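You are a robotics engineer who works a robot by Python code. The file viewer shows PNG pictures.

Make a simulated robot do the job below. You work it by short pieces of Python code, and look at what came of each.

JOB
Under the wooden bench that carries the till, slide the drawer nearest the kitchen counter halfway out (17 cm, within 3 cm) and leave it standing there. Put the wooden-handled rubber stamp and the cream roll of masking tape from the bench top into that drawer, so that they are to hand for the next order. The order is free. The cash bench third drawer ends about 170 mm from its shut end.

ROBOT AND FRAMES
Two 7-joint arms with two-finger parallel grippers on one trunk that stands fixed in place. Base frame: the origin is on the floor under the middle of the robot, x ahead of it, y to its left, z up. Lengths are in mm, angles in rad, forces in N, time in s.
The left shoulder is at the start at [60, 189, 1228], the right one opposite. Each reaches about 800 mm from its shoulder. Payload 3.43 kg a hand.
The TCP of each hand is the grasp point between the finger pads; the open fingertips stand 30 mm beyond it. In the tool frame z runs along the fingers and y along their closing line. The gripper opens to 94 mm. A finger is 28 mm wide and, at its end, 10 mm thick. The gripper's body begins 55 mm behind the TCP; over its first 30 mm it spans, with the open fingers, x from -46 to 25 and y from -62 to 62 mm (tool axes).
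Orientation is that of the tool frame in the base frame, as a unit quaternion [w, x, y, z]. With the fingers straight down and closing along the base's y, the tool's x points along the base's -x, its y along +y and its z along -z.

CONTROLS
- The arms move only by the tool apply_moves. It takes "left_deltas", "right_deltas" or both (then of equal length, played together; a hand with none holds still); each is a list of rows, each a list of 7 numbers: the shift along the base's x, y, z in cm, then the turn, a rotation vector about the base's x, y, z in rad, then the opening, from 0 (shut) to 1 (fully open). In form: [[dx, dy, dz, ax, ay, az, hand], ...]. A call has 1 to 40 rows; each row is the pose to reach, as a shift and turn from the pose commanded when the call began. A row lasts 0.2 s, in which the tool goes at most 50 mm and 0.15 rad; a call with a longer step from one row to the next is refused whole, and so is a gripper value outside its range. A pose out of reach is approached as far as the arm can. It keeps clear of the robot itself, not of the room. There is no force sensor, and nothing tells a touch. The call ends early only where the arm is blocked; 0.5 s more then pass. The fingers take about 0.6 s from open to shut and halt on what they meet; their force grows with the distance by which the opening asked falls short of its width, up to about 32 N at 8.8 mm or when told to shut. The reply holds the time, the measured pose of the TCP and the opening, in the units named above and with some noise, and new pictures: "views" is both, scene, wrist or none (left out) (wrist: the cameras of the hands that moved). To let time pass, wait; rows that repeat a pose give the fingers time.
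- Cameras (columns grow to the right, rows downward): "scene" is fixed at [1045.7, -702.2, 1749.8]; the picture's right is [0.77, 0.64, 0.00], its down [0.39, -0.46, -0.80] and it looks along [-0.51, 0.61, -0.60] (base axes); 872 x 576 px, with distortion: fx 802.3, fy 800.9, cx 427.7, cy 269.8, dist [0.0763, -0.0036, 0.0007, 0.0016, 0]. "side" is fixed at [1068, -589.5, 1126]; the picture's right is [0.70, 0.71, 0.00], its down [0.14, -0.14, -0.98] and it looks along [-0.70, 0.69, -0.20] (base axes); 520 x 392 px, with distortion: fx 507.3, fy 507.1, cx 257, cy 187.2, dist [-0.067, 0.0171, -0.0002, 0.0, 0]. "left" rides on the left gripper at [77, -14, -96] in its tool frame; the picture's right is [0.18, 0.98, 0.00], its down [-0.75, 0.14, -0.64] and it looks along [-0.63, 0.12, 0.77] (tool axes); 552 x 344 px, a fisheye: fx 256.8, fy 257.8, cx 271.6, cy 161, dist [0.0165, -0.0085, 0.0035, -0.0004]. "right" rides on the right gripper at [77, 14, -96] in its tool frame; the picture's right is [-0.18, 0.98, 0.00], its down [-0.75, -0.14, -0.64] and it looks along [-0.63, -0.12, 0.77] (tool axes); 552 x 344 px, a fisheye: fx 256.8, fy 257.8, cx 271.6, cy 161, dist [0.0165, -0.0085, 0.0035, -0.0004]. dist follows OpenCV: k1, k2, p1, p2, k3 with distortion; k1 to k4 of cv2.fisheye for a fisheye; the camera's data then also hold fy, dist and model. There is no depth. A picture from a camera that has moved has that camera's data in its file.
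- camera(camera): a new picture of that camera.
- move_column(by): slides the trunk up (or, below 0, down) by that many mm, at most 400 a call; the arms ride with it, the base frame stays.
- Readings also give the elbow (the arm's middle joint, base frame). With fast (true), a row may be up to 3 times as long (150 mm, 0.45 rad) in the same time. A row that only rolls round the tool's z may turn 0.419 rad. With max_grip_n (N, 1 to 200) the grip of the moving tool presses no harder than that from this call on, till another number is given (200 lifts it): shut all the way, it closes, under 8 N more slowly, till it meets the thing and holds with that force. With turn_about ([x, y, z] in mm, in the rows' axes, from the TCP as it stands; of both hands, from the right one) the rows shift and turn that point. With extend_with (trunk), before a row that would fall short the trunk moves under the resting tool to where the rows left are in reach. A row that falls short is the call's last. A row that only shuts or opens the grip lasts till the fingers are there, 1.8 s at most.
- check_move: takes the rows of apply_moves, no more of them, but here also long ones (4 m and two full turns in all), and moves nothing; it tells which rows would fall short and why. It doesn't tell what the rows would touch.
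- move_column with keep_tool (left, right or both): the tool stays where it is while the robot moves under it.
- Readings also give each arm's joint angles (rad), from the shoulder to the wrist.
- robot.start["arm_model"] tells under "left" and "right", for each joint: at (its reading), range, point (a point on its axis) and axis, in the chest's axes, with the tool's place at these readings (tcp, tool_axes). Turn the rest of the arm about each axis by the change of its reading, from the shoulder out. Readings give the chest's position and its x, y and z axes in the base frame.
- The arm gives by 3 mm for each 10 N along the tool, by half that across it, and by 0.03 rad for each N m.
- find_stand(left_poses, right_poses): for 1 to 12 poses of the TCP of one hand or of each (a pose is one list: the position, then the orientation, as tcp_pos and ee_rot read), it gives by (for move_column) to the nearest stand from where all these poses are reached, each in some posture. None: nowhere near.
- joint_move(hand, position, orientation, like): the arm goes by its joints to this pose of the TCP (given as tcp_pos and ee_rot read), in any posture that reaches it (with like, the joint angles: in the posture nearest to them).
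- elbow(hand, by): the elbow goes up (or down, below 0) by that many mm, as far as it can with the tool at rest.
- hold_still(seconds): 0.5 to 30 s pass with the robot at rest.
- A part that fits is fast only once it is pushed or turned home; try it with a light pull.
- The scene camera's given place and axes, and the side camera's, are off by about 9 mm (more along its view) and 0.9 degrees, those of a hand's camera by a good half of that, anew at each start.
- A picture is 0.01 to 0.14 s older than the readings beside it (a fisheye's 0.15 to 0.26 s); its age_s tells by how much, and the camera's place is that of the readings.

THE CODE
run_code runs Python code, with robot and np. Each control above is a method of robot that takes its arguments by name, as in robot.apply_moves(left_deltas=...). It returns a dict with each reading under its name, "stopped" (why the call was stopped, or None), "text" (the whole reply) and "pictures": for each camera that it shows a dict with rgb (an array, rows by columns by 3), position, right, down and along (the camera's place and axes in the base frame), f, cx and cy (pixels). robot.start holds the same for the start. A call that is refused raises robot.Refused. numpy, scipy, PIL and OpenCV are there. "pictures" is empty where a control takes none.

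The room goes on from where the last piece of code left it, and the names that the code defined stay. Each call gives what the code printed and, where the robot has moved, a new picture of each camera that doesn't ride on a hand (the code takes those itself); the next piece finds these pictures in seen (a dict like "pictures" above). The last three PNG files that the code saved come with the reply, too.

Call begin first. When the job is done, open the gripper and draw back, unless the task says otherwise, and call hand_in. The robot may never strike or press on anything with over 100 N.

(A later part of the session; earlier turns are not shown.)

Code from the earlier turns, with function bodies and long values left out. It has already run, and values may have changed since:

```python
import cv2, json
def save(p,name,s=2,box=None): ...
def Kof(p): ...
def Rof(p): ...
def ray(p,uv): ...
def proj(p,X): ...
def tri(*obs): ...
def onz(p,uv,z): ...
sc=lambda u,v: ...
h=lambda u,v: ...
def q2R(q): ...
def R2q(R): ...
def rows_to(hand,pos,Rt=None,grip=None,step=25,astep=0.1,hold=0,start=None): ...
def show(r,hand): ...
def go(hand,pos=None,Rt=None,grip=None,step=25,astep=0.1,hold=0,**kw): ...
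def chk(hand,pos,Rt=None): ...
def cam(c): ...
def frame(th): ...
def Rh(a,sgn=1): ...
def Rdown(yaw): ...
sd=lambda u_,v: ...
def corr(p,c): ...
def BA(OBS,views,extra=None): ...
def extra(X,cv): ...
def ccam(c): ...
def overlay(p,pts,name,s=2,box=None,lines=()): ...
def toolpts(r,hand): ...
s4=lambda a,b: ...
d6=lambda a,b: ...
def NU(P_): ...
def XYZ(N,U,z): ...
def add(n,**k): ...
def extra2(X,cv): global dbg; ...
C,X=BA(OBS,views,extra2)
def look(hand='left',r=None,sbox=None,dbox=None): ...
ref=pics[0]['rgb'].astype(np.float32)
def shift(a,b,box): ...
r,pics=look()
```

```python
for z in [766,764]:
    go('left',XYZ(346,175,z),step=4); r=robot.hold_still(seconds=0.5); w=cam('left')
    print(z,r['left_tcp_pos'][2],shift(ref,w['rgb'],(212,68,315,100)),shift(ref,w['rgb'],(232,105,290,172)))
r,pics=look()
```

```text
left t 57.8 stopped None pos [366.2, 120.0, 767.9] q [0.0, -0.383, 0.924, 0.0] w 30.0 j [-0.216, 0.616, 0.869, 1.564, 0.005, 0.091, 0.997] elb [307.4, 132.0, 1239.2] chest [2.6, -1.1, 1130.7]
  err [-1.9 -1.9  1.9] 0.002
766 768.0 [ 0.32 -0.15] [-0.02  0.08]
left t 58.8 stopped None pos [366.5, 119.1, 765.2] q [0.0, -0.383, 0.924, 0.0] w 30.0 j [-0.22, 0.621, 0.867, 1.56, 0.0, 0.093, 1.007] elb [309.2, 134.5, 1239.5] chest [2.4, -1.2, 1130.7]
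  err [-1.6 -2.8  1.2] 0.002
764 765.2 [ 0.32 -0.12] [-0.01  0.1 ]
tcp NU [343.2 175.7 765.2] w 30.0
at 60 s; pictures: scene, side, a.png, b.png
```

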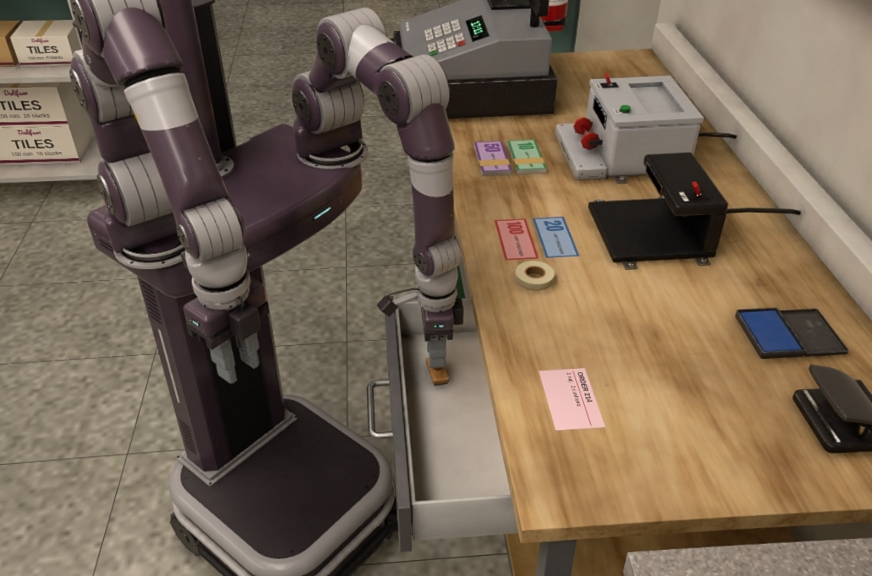

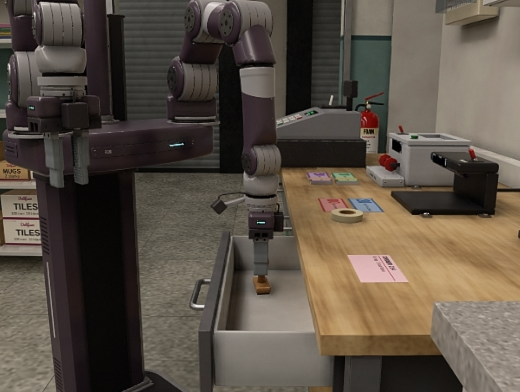

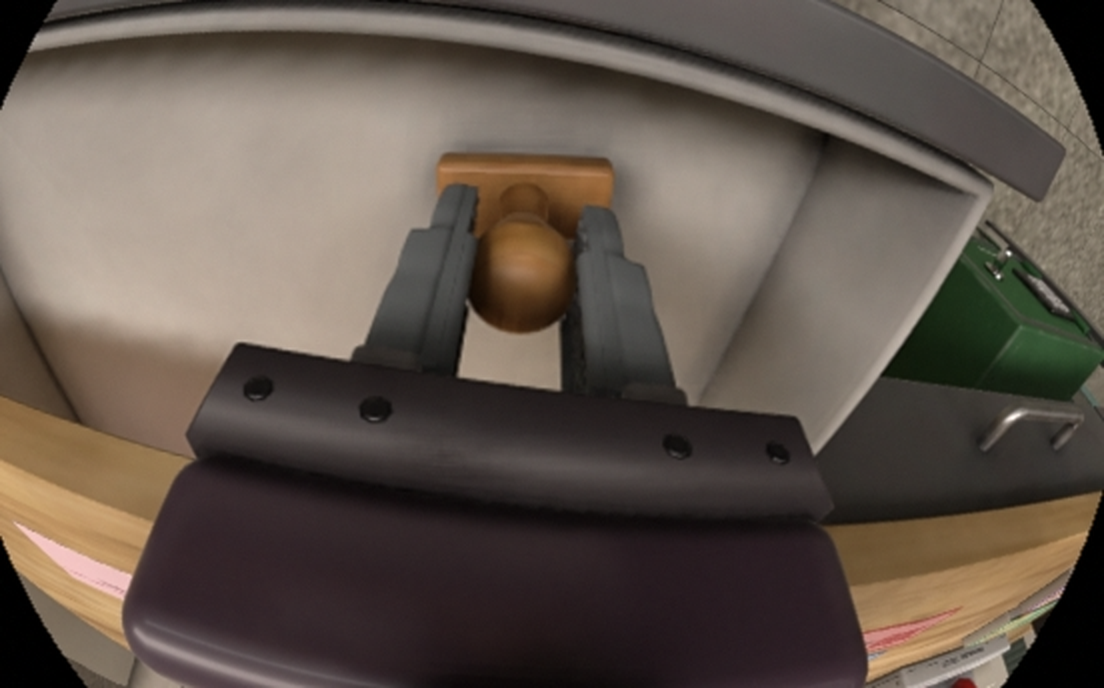

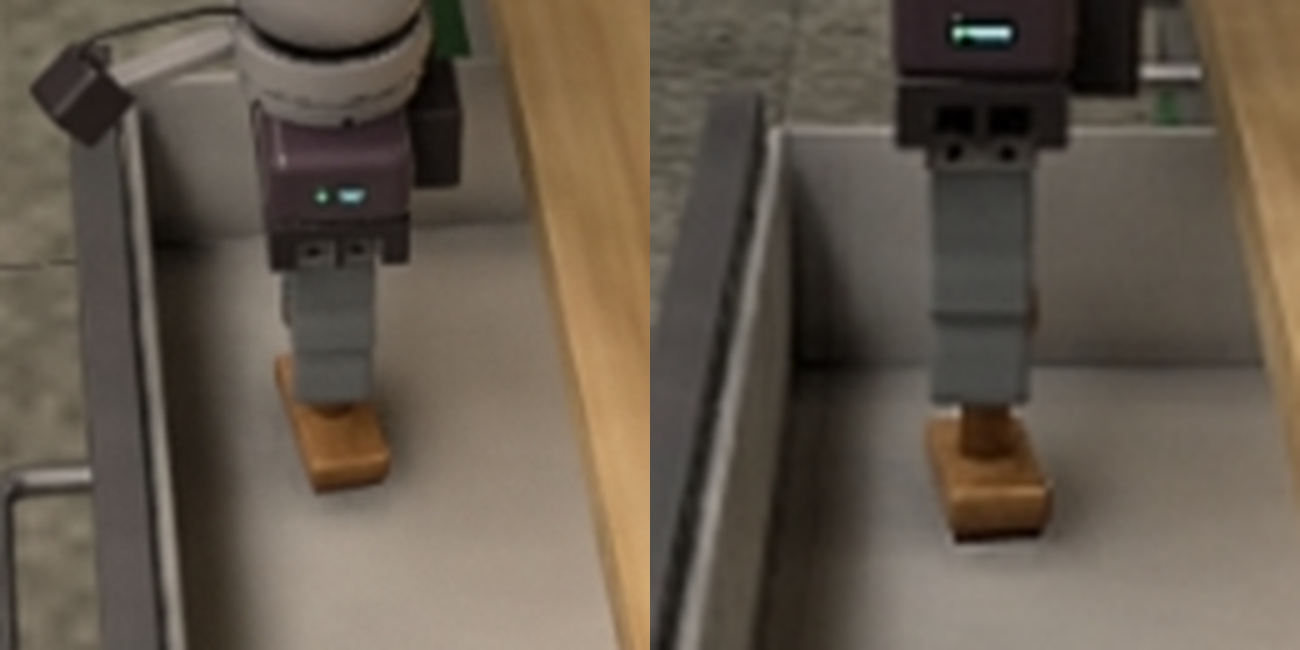

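```python
for z in [762]:
    go('left',XYZ(346,175,z),step=4); r=robot.hold_still(seconds=0.5); w=cam('left')
    print(z,r['left_tcp_pos'][2],shift(ref,w['rgb'],(212,68,315,100)),shift(ref,w['rgb'],(232,105,290,172)))
r,pics=look()
```

```text
left t 60.1 stopped None pos [366.7, 120.6, 766.1] q [-0.003, -0.384, 0.923, 0.004] w 30.0 j [-0.22, 0.628, 0.862, 1.553, -0.017, 0.103, 1.025] elb [307.6, 135.3, 1237.9] chest [0.4, 0.8, 1130.1]
  err [-1.4 -1.3  4.1] 0.01
762 766.1 [ 0.33 -0.18] [-0.    0.15]
tcp NU [344.2 175.  766.1] w 30.0
at 61 s; pictures: scene, side, a.png, b.png
```

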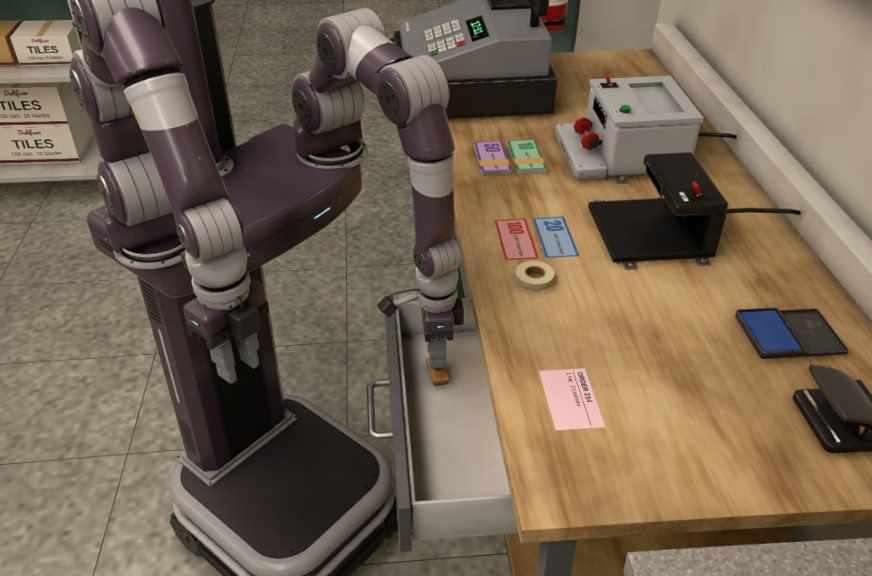

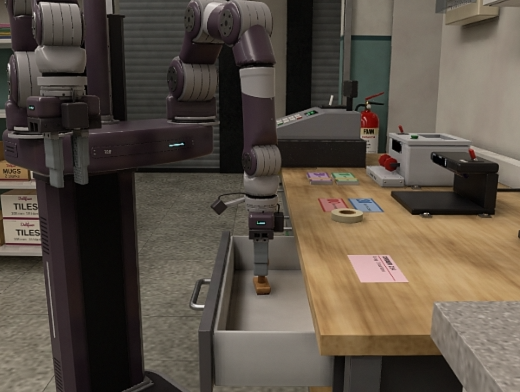

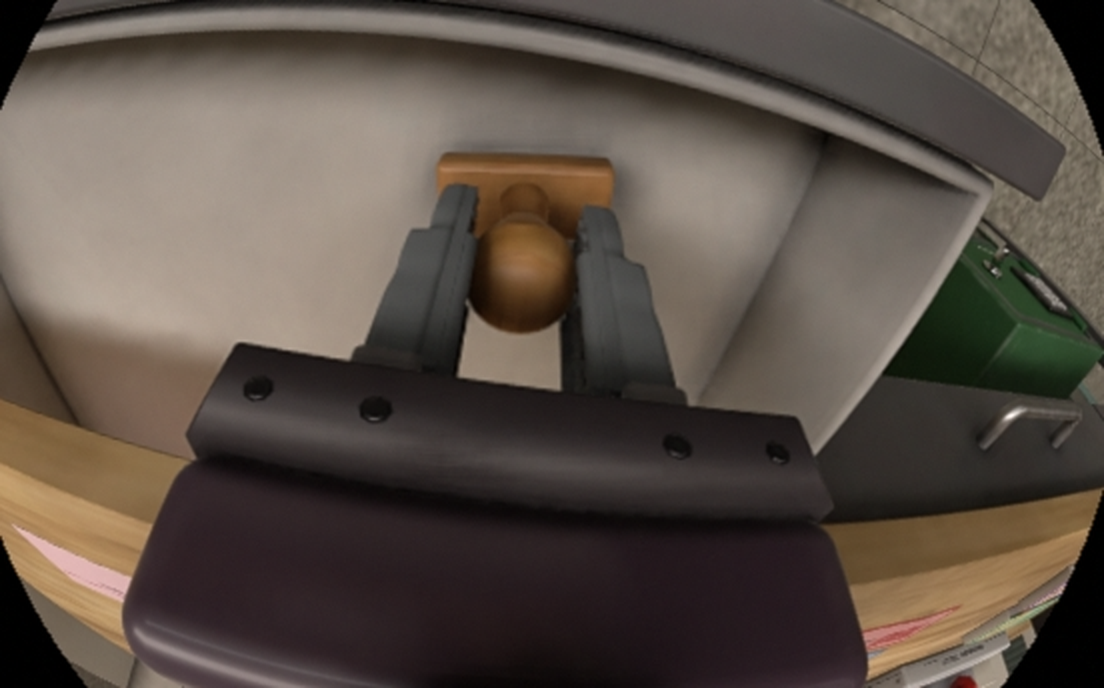

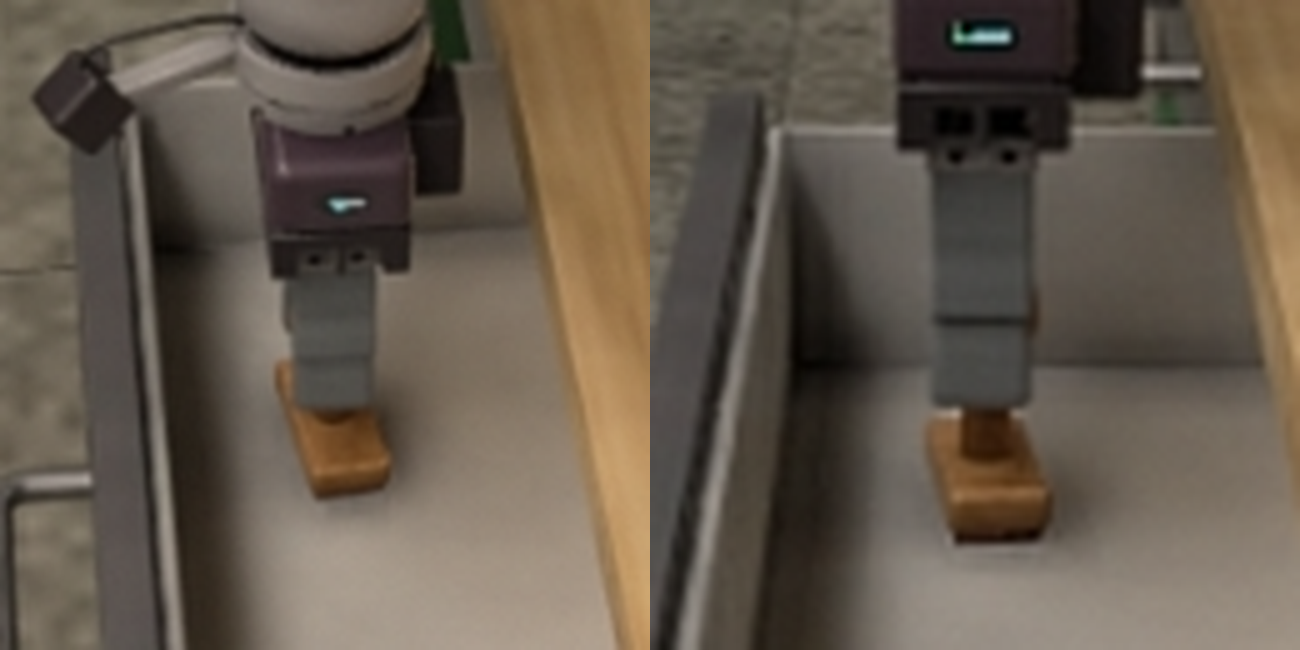

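```python
go('left',XYZ(346,175,763.5))
go('left',grip=0.38,hold=1)
go('left',grip=0.6,hold=1)
go('left',XYZ(346,175,900),step=18); w=cam('left'); save(w,'c.png')
go('left',XYZ(541,65,905),grip=1.0,step=25); r,pics=look()
```

```text
left t 61.5 stopped None pos [366.9, 120.5, 766.2] q [0.0, -0.383, 0.924, 0.002] w 30.0 j [-0.22, 0.627, 0.864, 1.555, -0.019, 0.101, 1.025] elb [307.6, 135.3, 1237.9] chest [0.5, 0.9, 1129.9]
  err [-1.2 -1.4  2.7] 0.005
left t 62.3 stopped None pos [366.6, 120.3, 765.6] q [-0.002, -0.384, 0.923, 0.002] w 36.1 j [-0.222, 0.627, 0.866, 1.555, -0.01, 0.098, 1.019] elb [307.6, 135.3, 1237.9] chest [0.9, 1.0, 1130.0]
  err [-1.5 -1.6  2.1] 0.006
left t 63.1 stopped None pos [367.8, 120.4, 765.1] q [-0.002, -0.384, 0.923, 0.002] w 56.2 j [-0.22, 0.63, 0.866, 1.553, -0.012, 0.098, 1.018] elb [307.3, 135.4, 1236.5] chest [1.0, -1.2, 1131.0]
  err [-0.3 -1.5  1.6] 0.006
left t 65.2 stopped None pos [367.0, 118.3, 902.7] q [-0.001, -0.383, 0.924, 0.001] w 56.2 j [-0.225, 0.223, 0.733, 1.822, -0.003, 0.365, 1.016] elb [241.3, 146.1, 1348.3] chest [0.6, -1.2, 1131.0]
  err [-1.1 -3.6  2.7] 0.004
left t 68.0 stopped None pos [428.9, 335.9, 907.3] q [-0.002, -0.383, 0.924, 0.001] w 94.1 j [0.379, 0.447, 0.599, 1.538, -0.005, 0.56, 0.412] elb [266.2, 272.0, 1320.6] chest [1.7, 0.3, 1131.5]
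  err [ 1.3 -1.8  2.3] 0.005
tcp NU [540.6  67.2 907.3] w 94.1
at 69 s; pictures: scene, side, c.png, a.png, b.png
```

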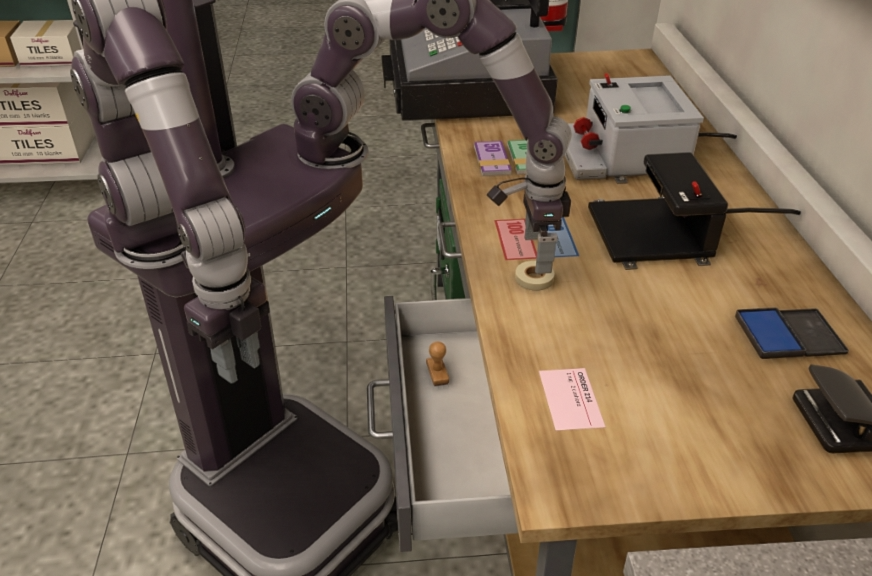

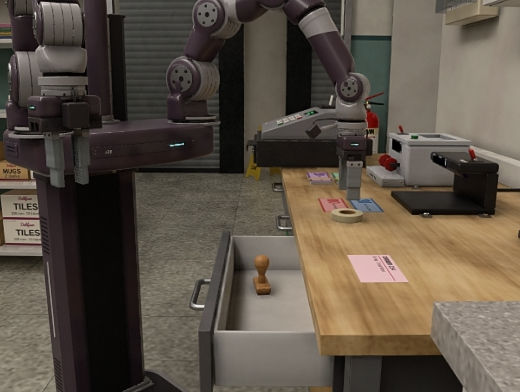

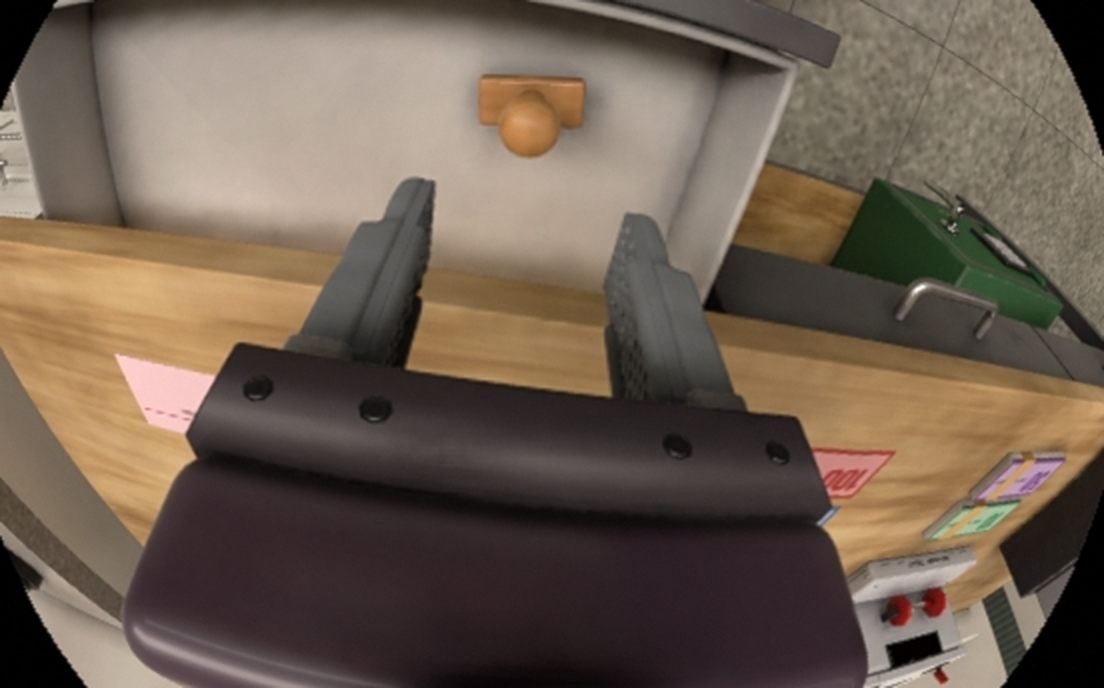

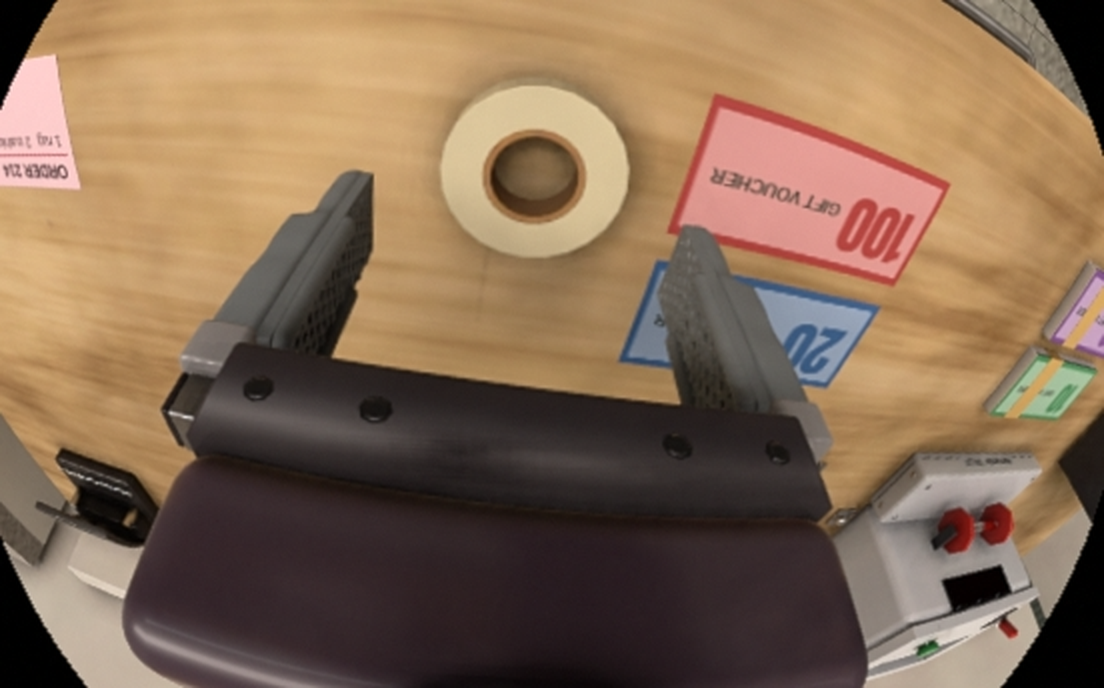

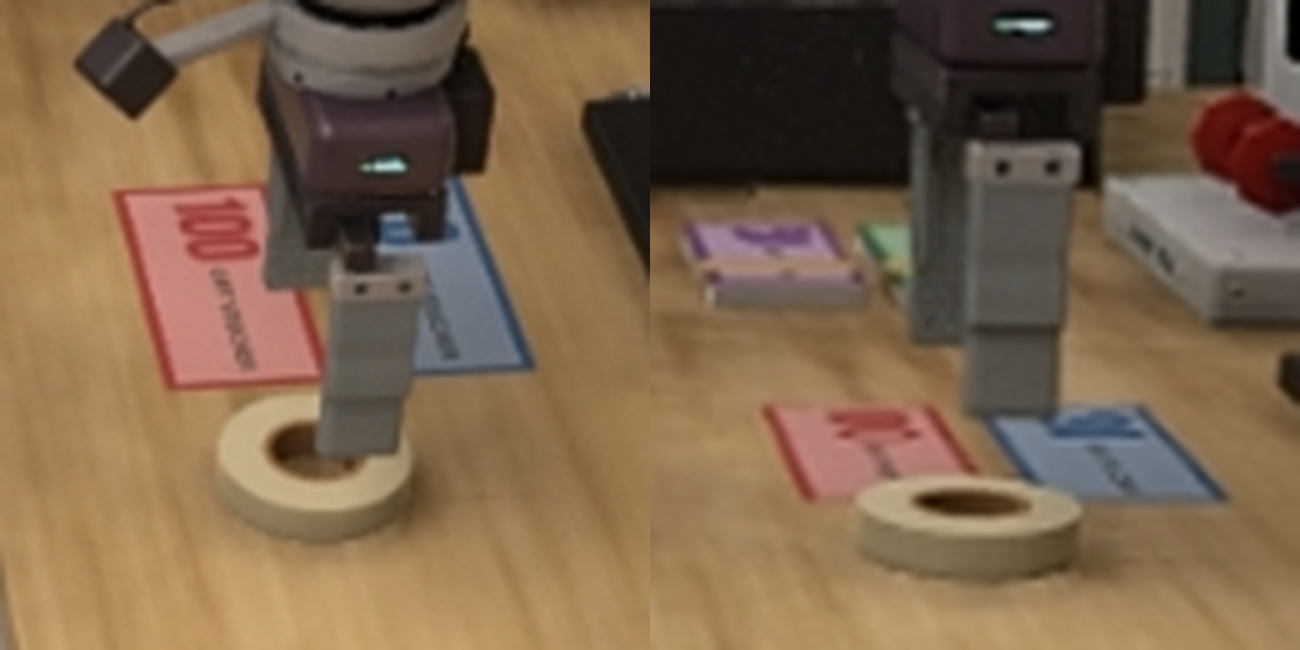

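```python
wc=corr(pics[0],C['left'])
pts=np.array([NU(onz(wc,h(*q),833)) for q in [(441,168),(629,172),(537,85),(533,257),(470,110),(603,232)]])
A=np.c_[2*pts[:,:2],np.ones(len(pts))]; s=np.linalg.lstsq(A,(pts[:,:2]**2).sum(1),rcond=None)[0]; print('centre',s[:2],'dia',2*np.sqrt(s[2]+s[0]**2+s[1]**2))
Nt,Ut=541,64.5
go('left',XYZ(Nt,Ut,865),step=10); go('left',XYZ(Nt,Ut,850),step=4); r,pics=look()
```

```text
centre [541.20943681  65.07875163] dia 72.02204642893166
left t 69.9 stopped None pos [427.3, 336.6, 867.2] q [-0.002, -0.383, 0.924, 0.001] w 94.1 j [0.382, 0.532, 0.635, 1.503, -0.005, 0.473, 0.41] elb [283.0, 277.5, 1296.9] chest [1.8, 0.3, 1131.5]
  err [ 0.  -1.5  2.2] 0.005
left t 70.9 stopped None pos [426.9, 336.3, 852.1] q [-0.002, -0.383, 0.924, 0.001] w 94.1 j [0.382, 0.569, 0.646, 1.482, -0.005, 0.447, 0.41] elb [287.4, 280.3, 1289.8] chest [1.8, 0.3, 1131.5]
  err [-0.4 -1.8  2.1] 0.005
tcp NU [539.1  65.4 852.3] w 94.1
at 71 s; pictures: scene, side, a.png, b.png
```

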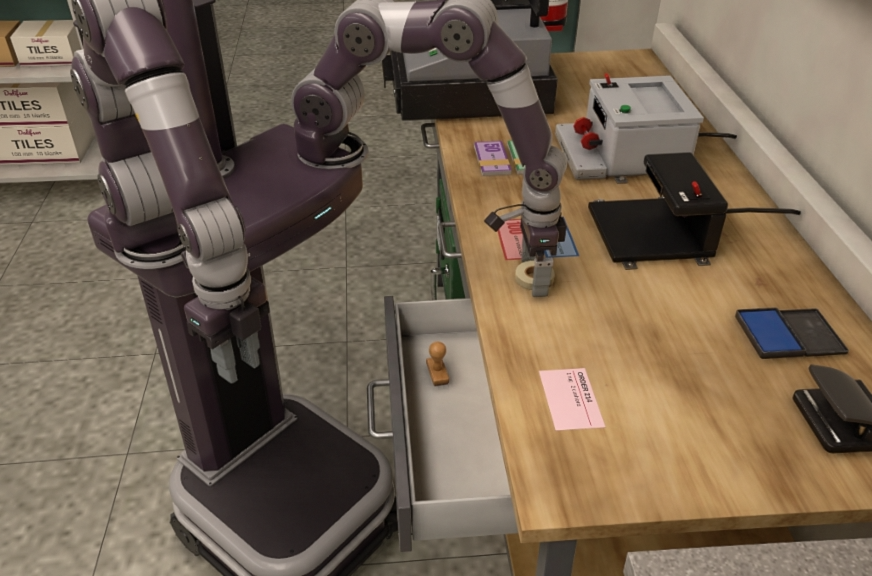

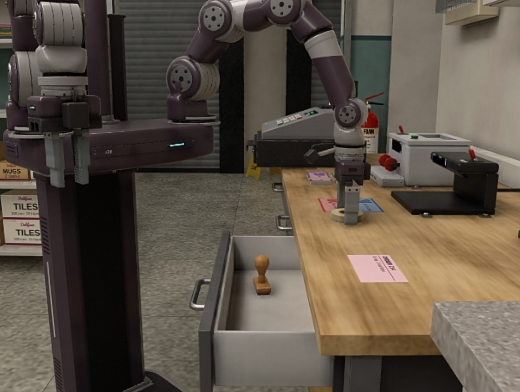

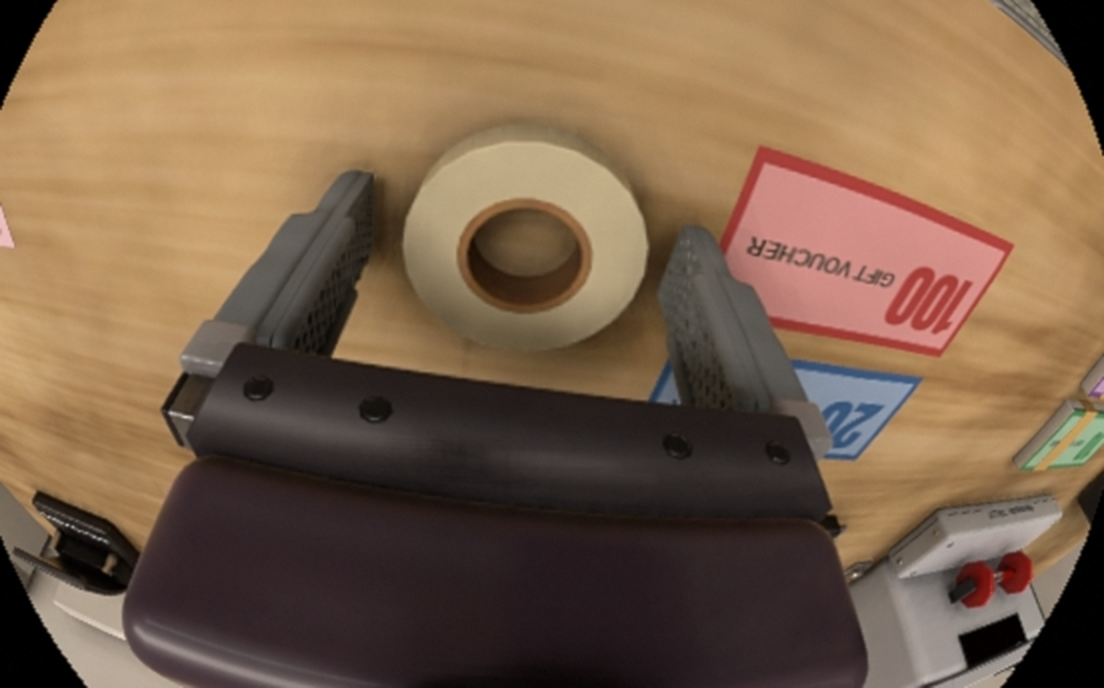

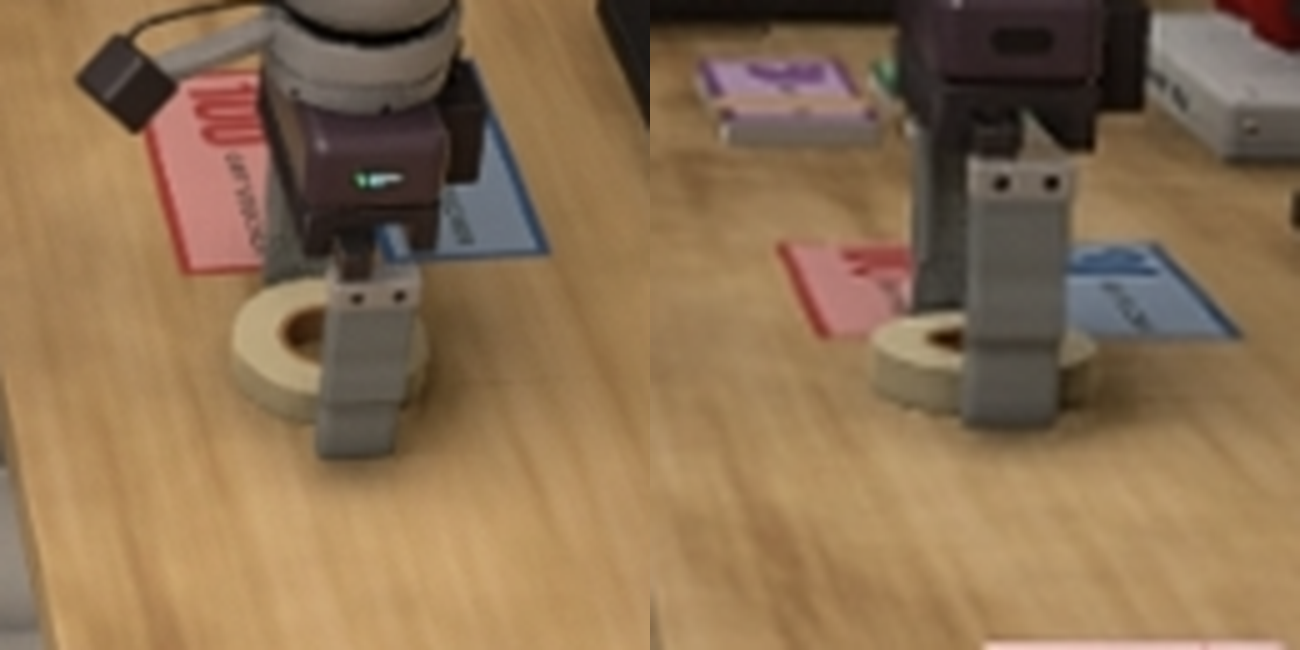

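```python
go('left',XYZ(542,63.5,849),grip=0.88)
rg=go('left',grip=0.0,hold=2,max_grip_n=20); print(NU(rg['left_tcp_pos']))
go('left',XYZ(542,63.5,900),step=10); r,pics=look()
```

```text
left t 72.2 stopped None pos [425.7, 337.2, 850.6] q [-0.002, -0.383, 0.924, 0.001] w 82.7 j [0.384, 0.574, 0.646, 1.477, -0.005, 0.449, 0.408] elb [289.0, 285.2, 1287.0] chest [1.7, 0.2, 1131.5]
  err [-1.6 -2.3  1.6] 0.005
left t 73.6 stopped None pos [425.2, 337.2, 850.5] q [0.0, -0.384, 0.923, 0.003] w 69.4 j [0.384, 0.571, 0.648, 1.482, -0.01, 0.442, 0.414] elb [290.2, 279.8, 1286.7] chest [1.8, 0.3, 1131.5]
  err [-2.1 -2.3  1.5] 0.006
[538.9  63.6 850.5]
left t 75.2 stopped None pos [425.6, 337.2, 902.0] q [0.0, -0.384, 0.923, 0.003] w 69.4 j [0.382, 0.452, 0.607, 1.541, -0.009, 0.539, 0.414] elb [268.4, 274.3, 1320.1] chest [1.5, 0.1, 1131.5]
  err [-1.7 -2.3  2. ] 0.006
tcp NU [539.4  64.  901.6] w 69.4
at 76 s; pictures: scene, side, a.png, b.png
```

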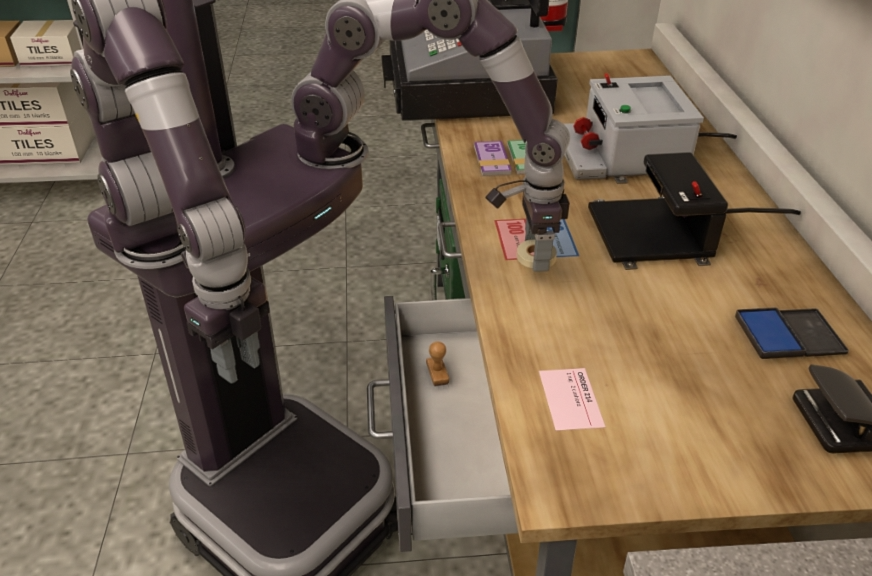

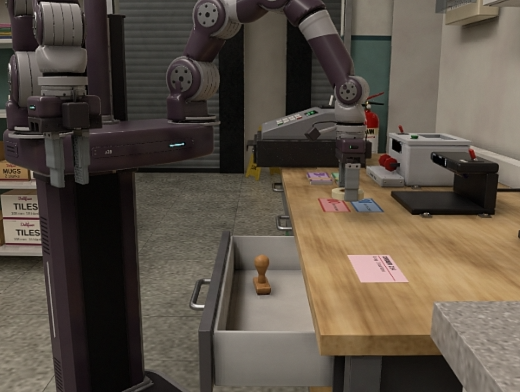

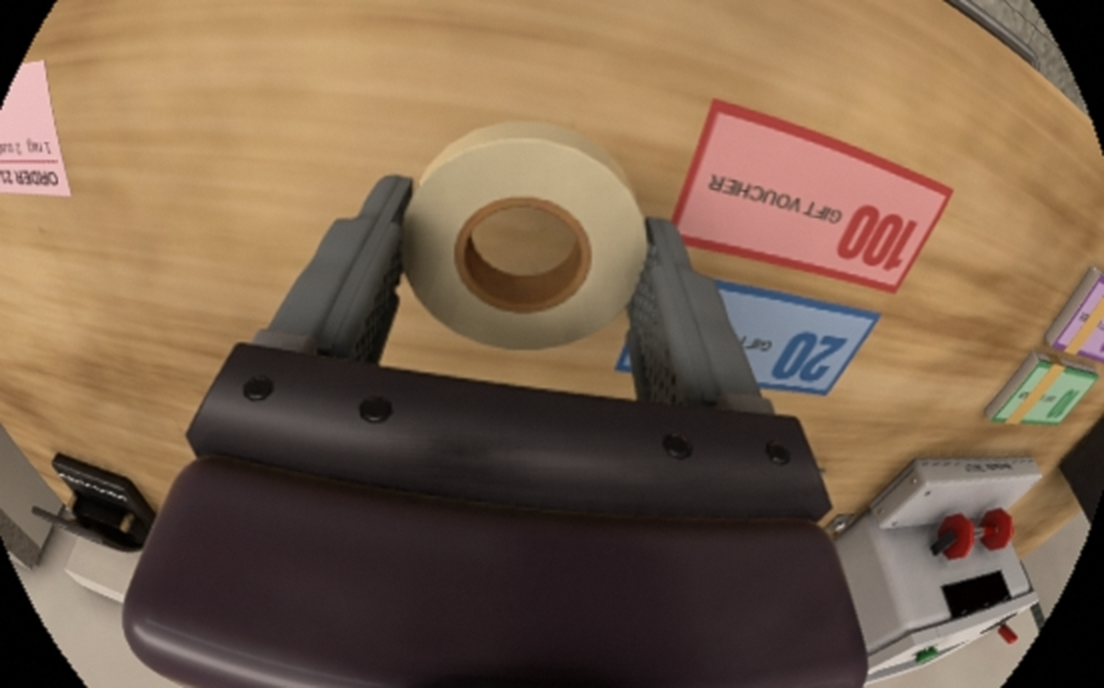

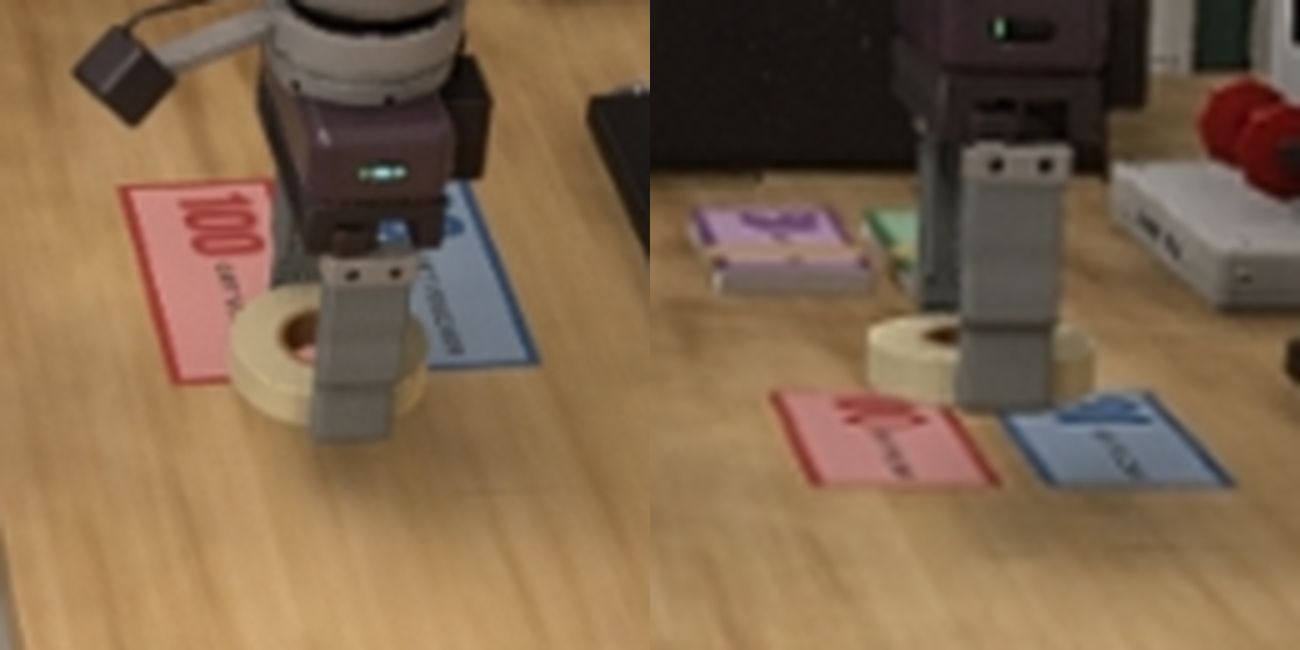

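```python
go('left',XYZ(345,300,900),step=20)
chk('left',XYZ(345,300,720))
go('left',XYZ(345,300,760),step=15); r,pics=look()
save(pics[2],'c.png',6,(190,180,340,340))
```

```text
left t 79.7 stopped None pos [454.7, 31.3, 901.9] q [0.001, -0.384, 0.923, 0.002] w 69.4 j [-0.38, 0.545, 0.552, 1.431, -0.005, 0.614, 1.173] elb [282.9, 100.1, 1310.2] chest [1.3, 0.6, 1130.4]
  err [-1.3 -1.7  1.9] 0.005
every row is in reach
left t 82.2 stopped None pos [455.2, 31.9, 761.2] q [0.002, -0.384, 0.923, 0.001] w 69.3 j [-0.38, 0.902, 0.611, 1.225, -0.007, 0.4, 1.176] elb [324.5, 81.8, 1202.4] chest [1.6, 0.6, 1130.4]
  err [-0.8 -1.1  1.2] 0.005
tcp NU [344.  300.1 761.4] w 69.3
at 83 s; pictures: scene, side, a.png, b.png, c.png
```

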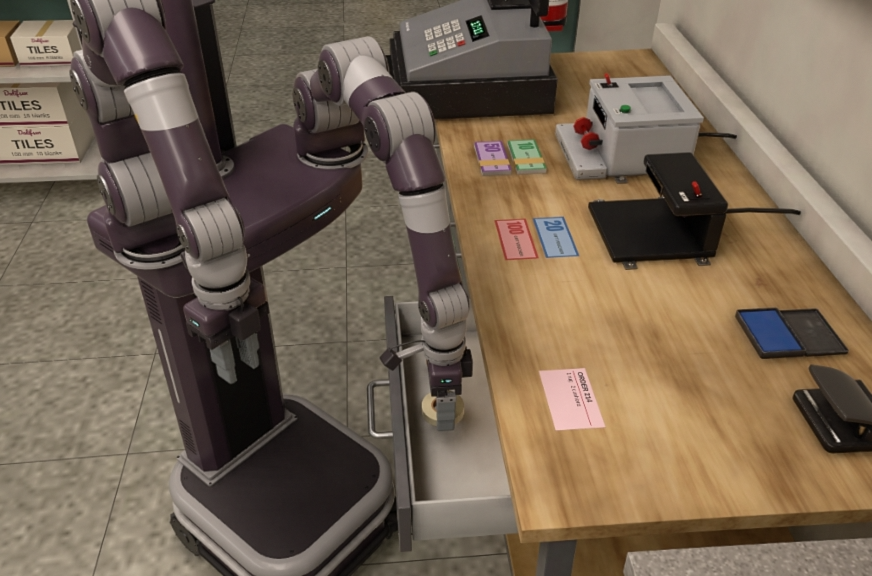

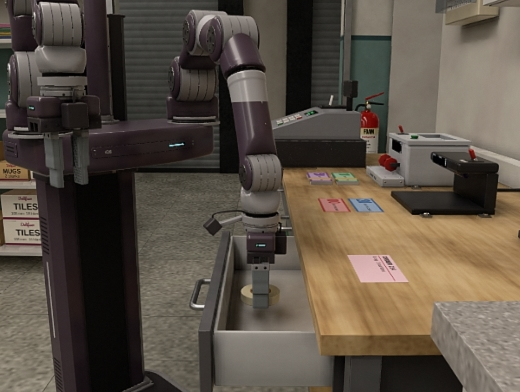

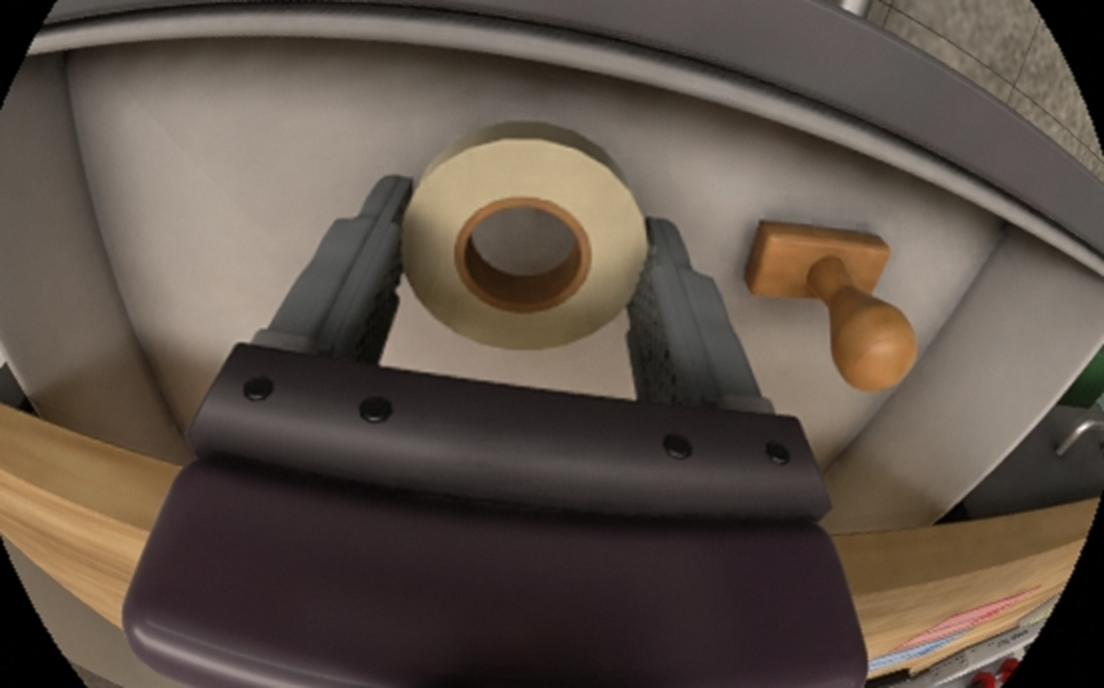

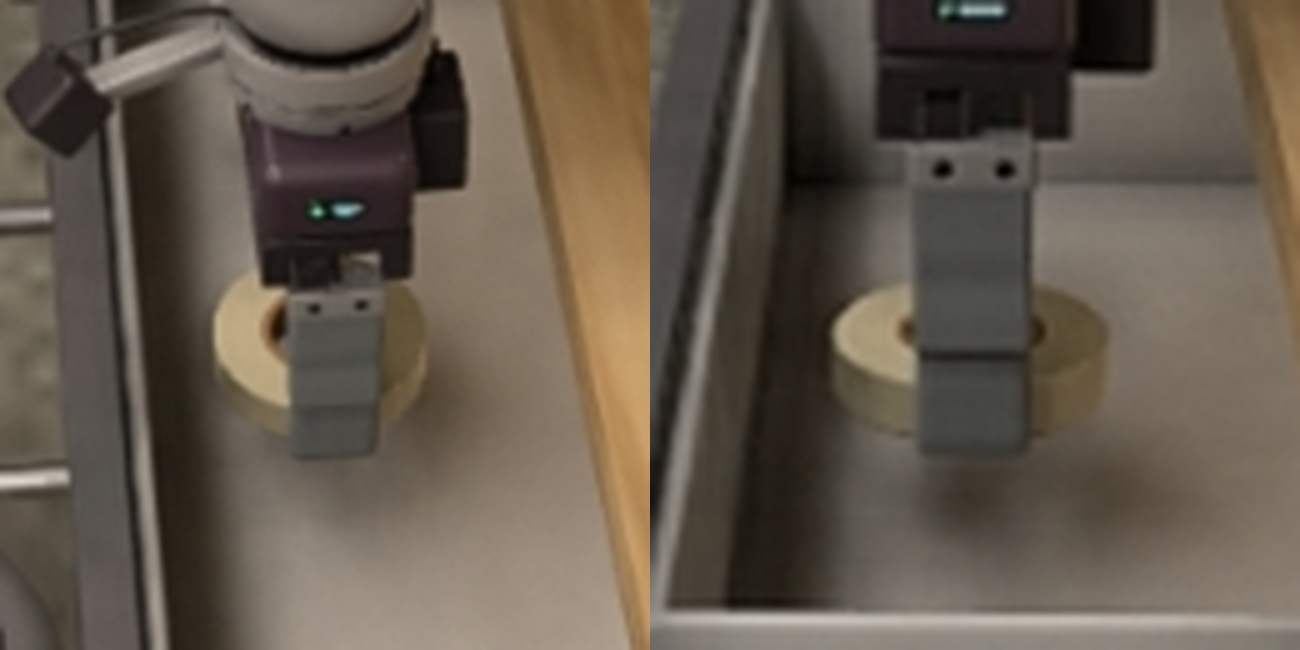

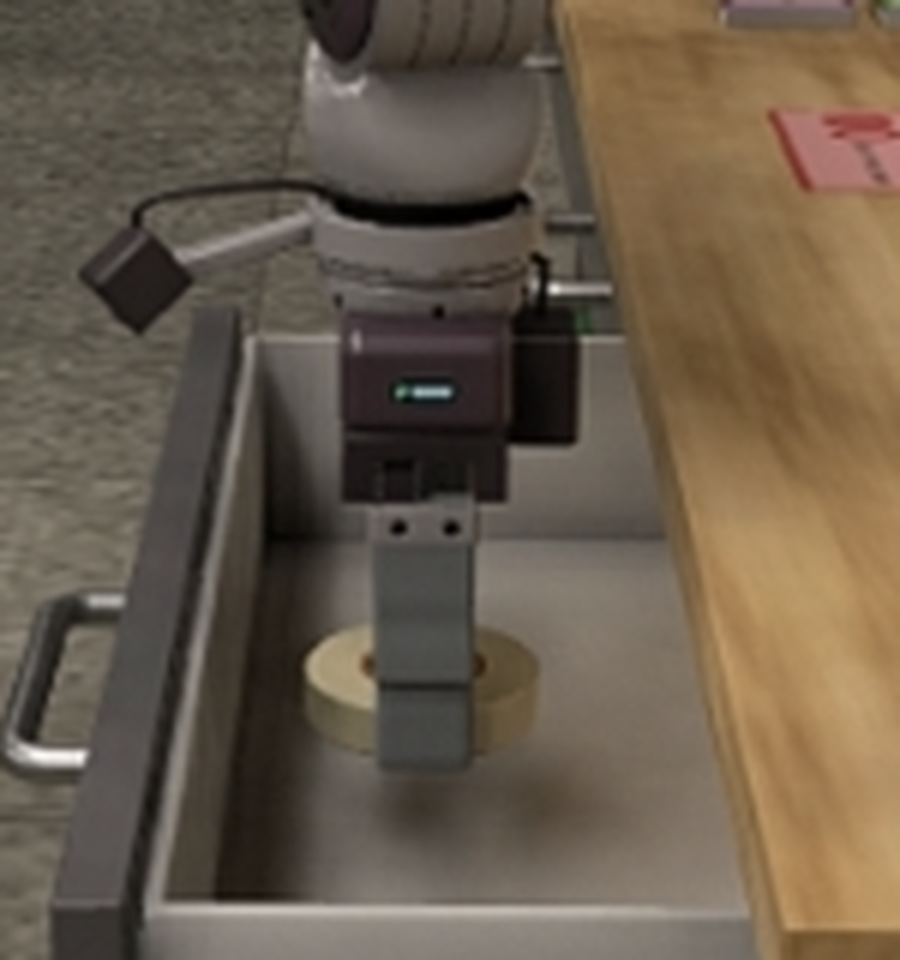

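```python
ref=pics[0]['rgb']
go('left',XYZ(345,300,732),step=8)
for z in [726,723.5,722]:
    go('left',XYZ(345,300,z),step=4); r=robot.hold_still(seconds=0.5); w=cam('left')
    print(z,r['left_tcp_pos'][2],shift(ref,w['rgb'],(220,90,305,165)))
    if r['left_tcp_pos'][2]-z>3: break
r,pics=look()
```

```text
left t 83.9 stopped None pos [455.6, 31.7, 732.3] q [0.001, -0.384, 0.923, 0.002] w 69.3 j [-0.38, 0.998, 0.602, 1.159, -0.007, 0.38, 1.176] elb [329.9, 82.8, 1176.2] chest [1.5, 0.6, 1130.4]
  err [-0.4 -1.3  0.3] 0.005
left t 84.7 stopped None pos [454.6, 31.6, 728.9] q [0.001, -0.384, 0.923, 0.002] w 69.3 j [-0.382, 1.014, 0.602, 1.148, -0.007, 0.375, 1.176] elb [332.0, 77.8, 1175.4] chest [1.4, 0.6, 1130.4]
  err [-1.4 -1.4  2.9] 0.005
726 728.9 [0.16 0.28]
left t 85.7 stopped None pos [455.5, 29.3, 728.2] q [0.0, -0.384, 0.924, 0.001] w 69.3 j [-0.382, 1.021, 0.599, 1.141, -0.009, 0.379, 1.178] elb [330.0, 82.3, 1170.3] chest [1.2, 0.6, 1130.5]
  err [-0.5 -3.7  4.7] 0.002
723.5 728.2 [0.11 0.29]
tcp NU [341.9 302.3 728.2] w 69.3
at 87 s; pictures: scene, side, a.png, b.png
```

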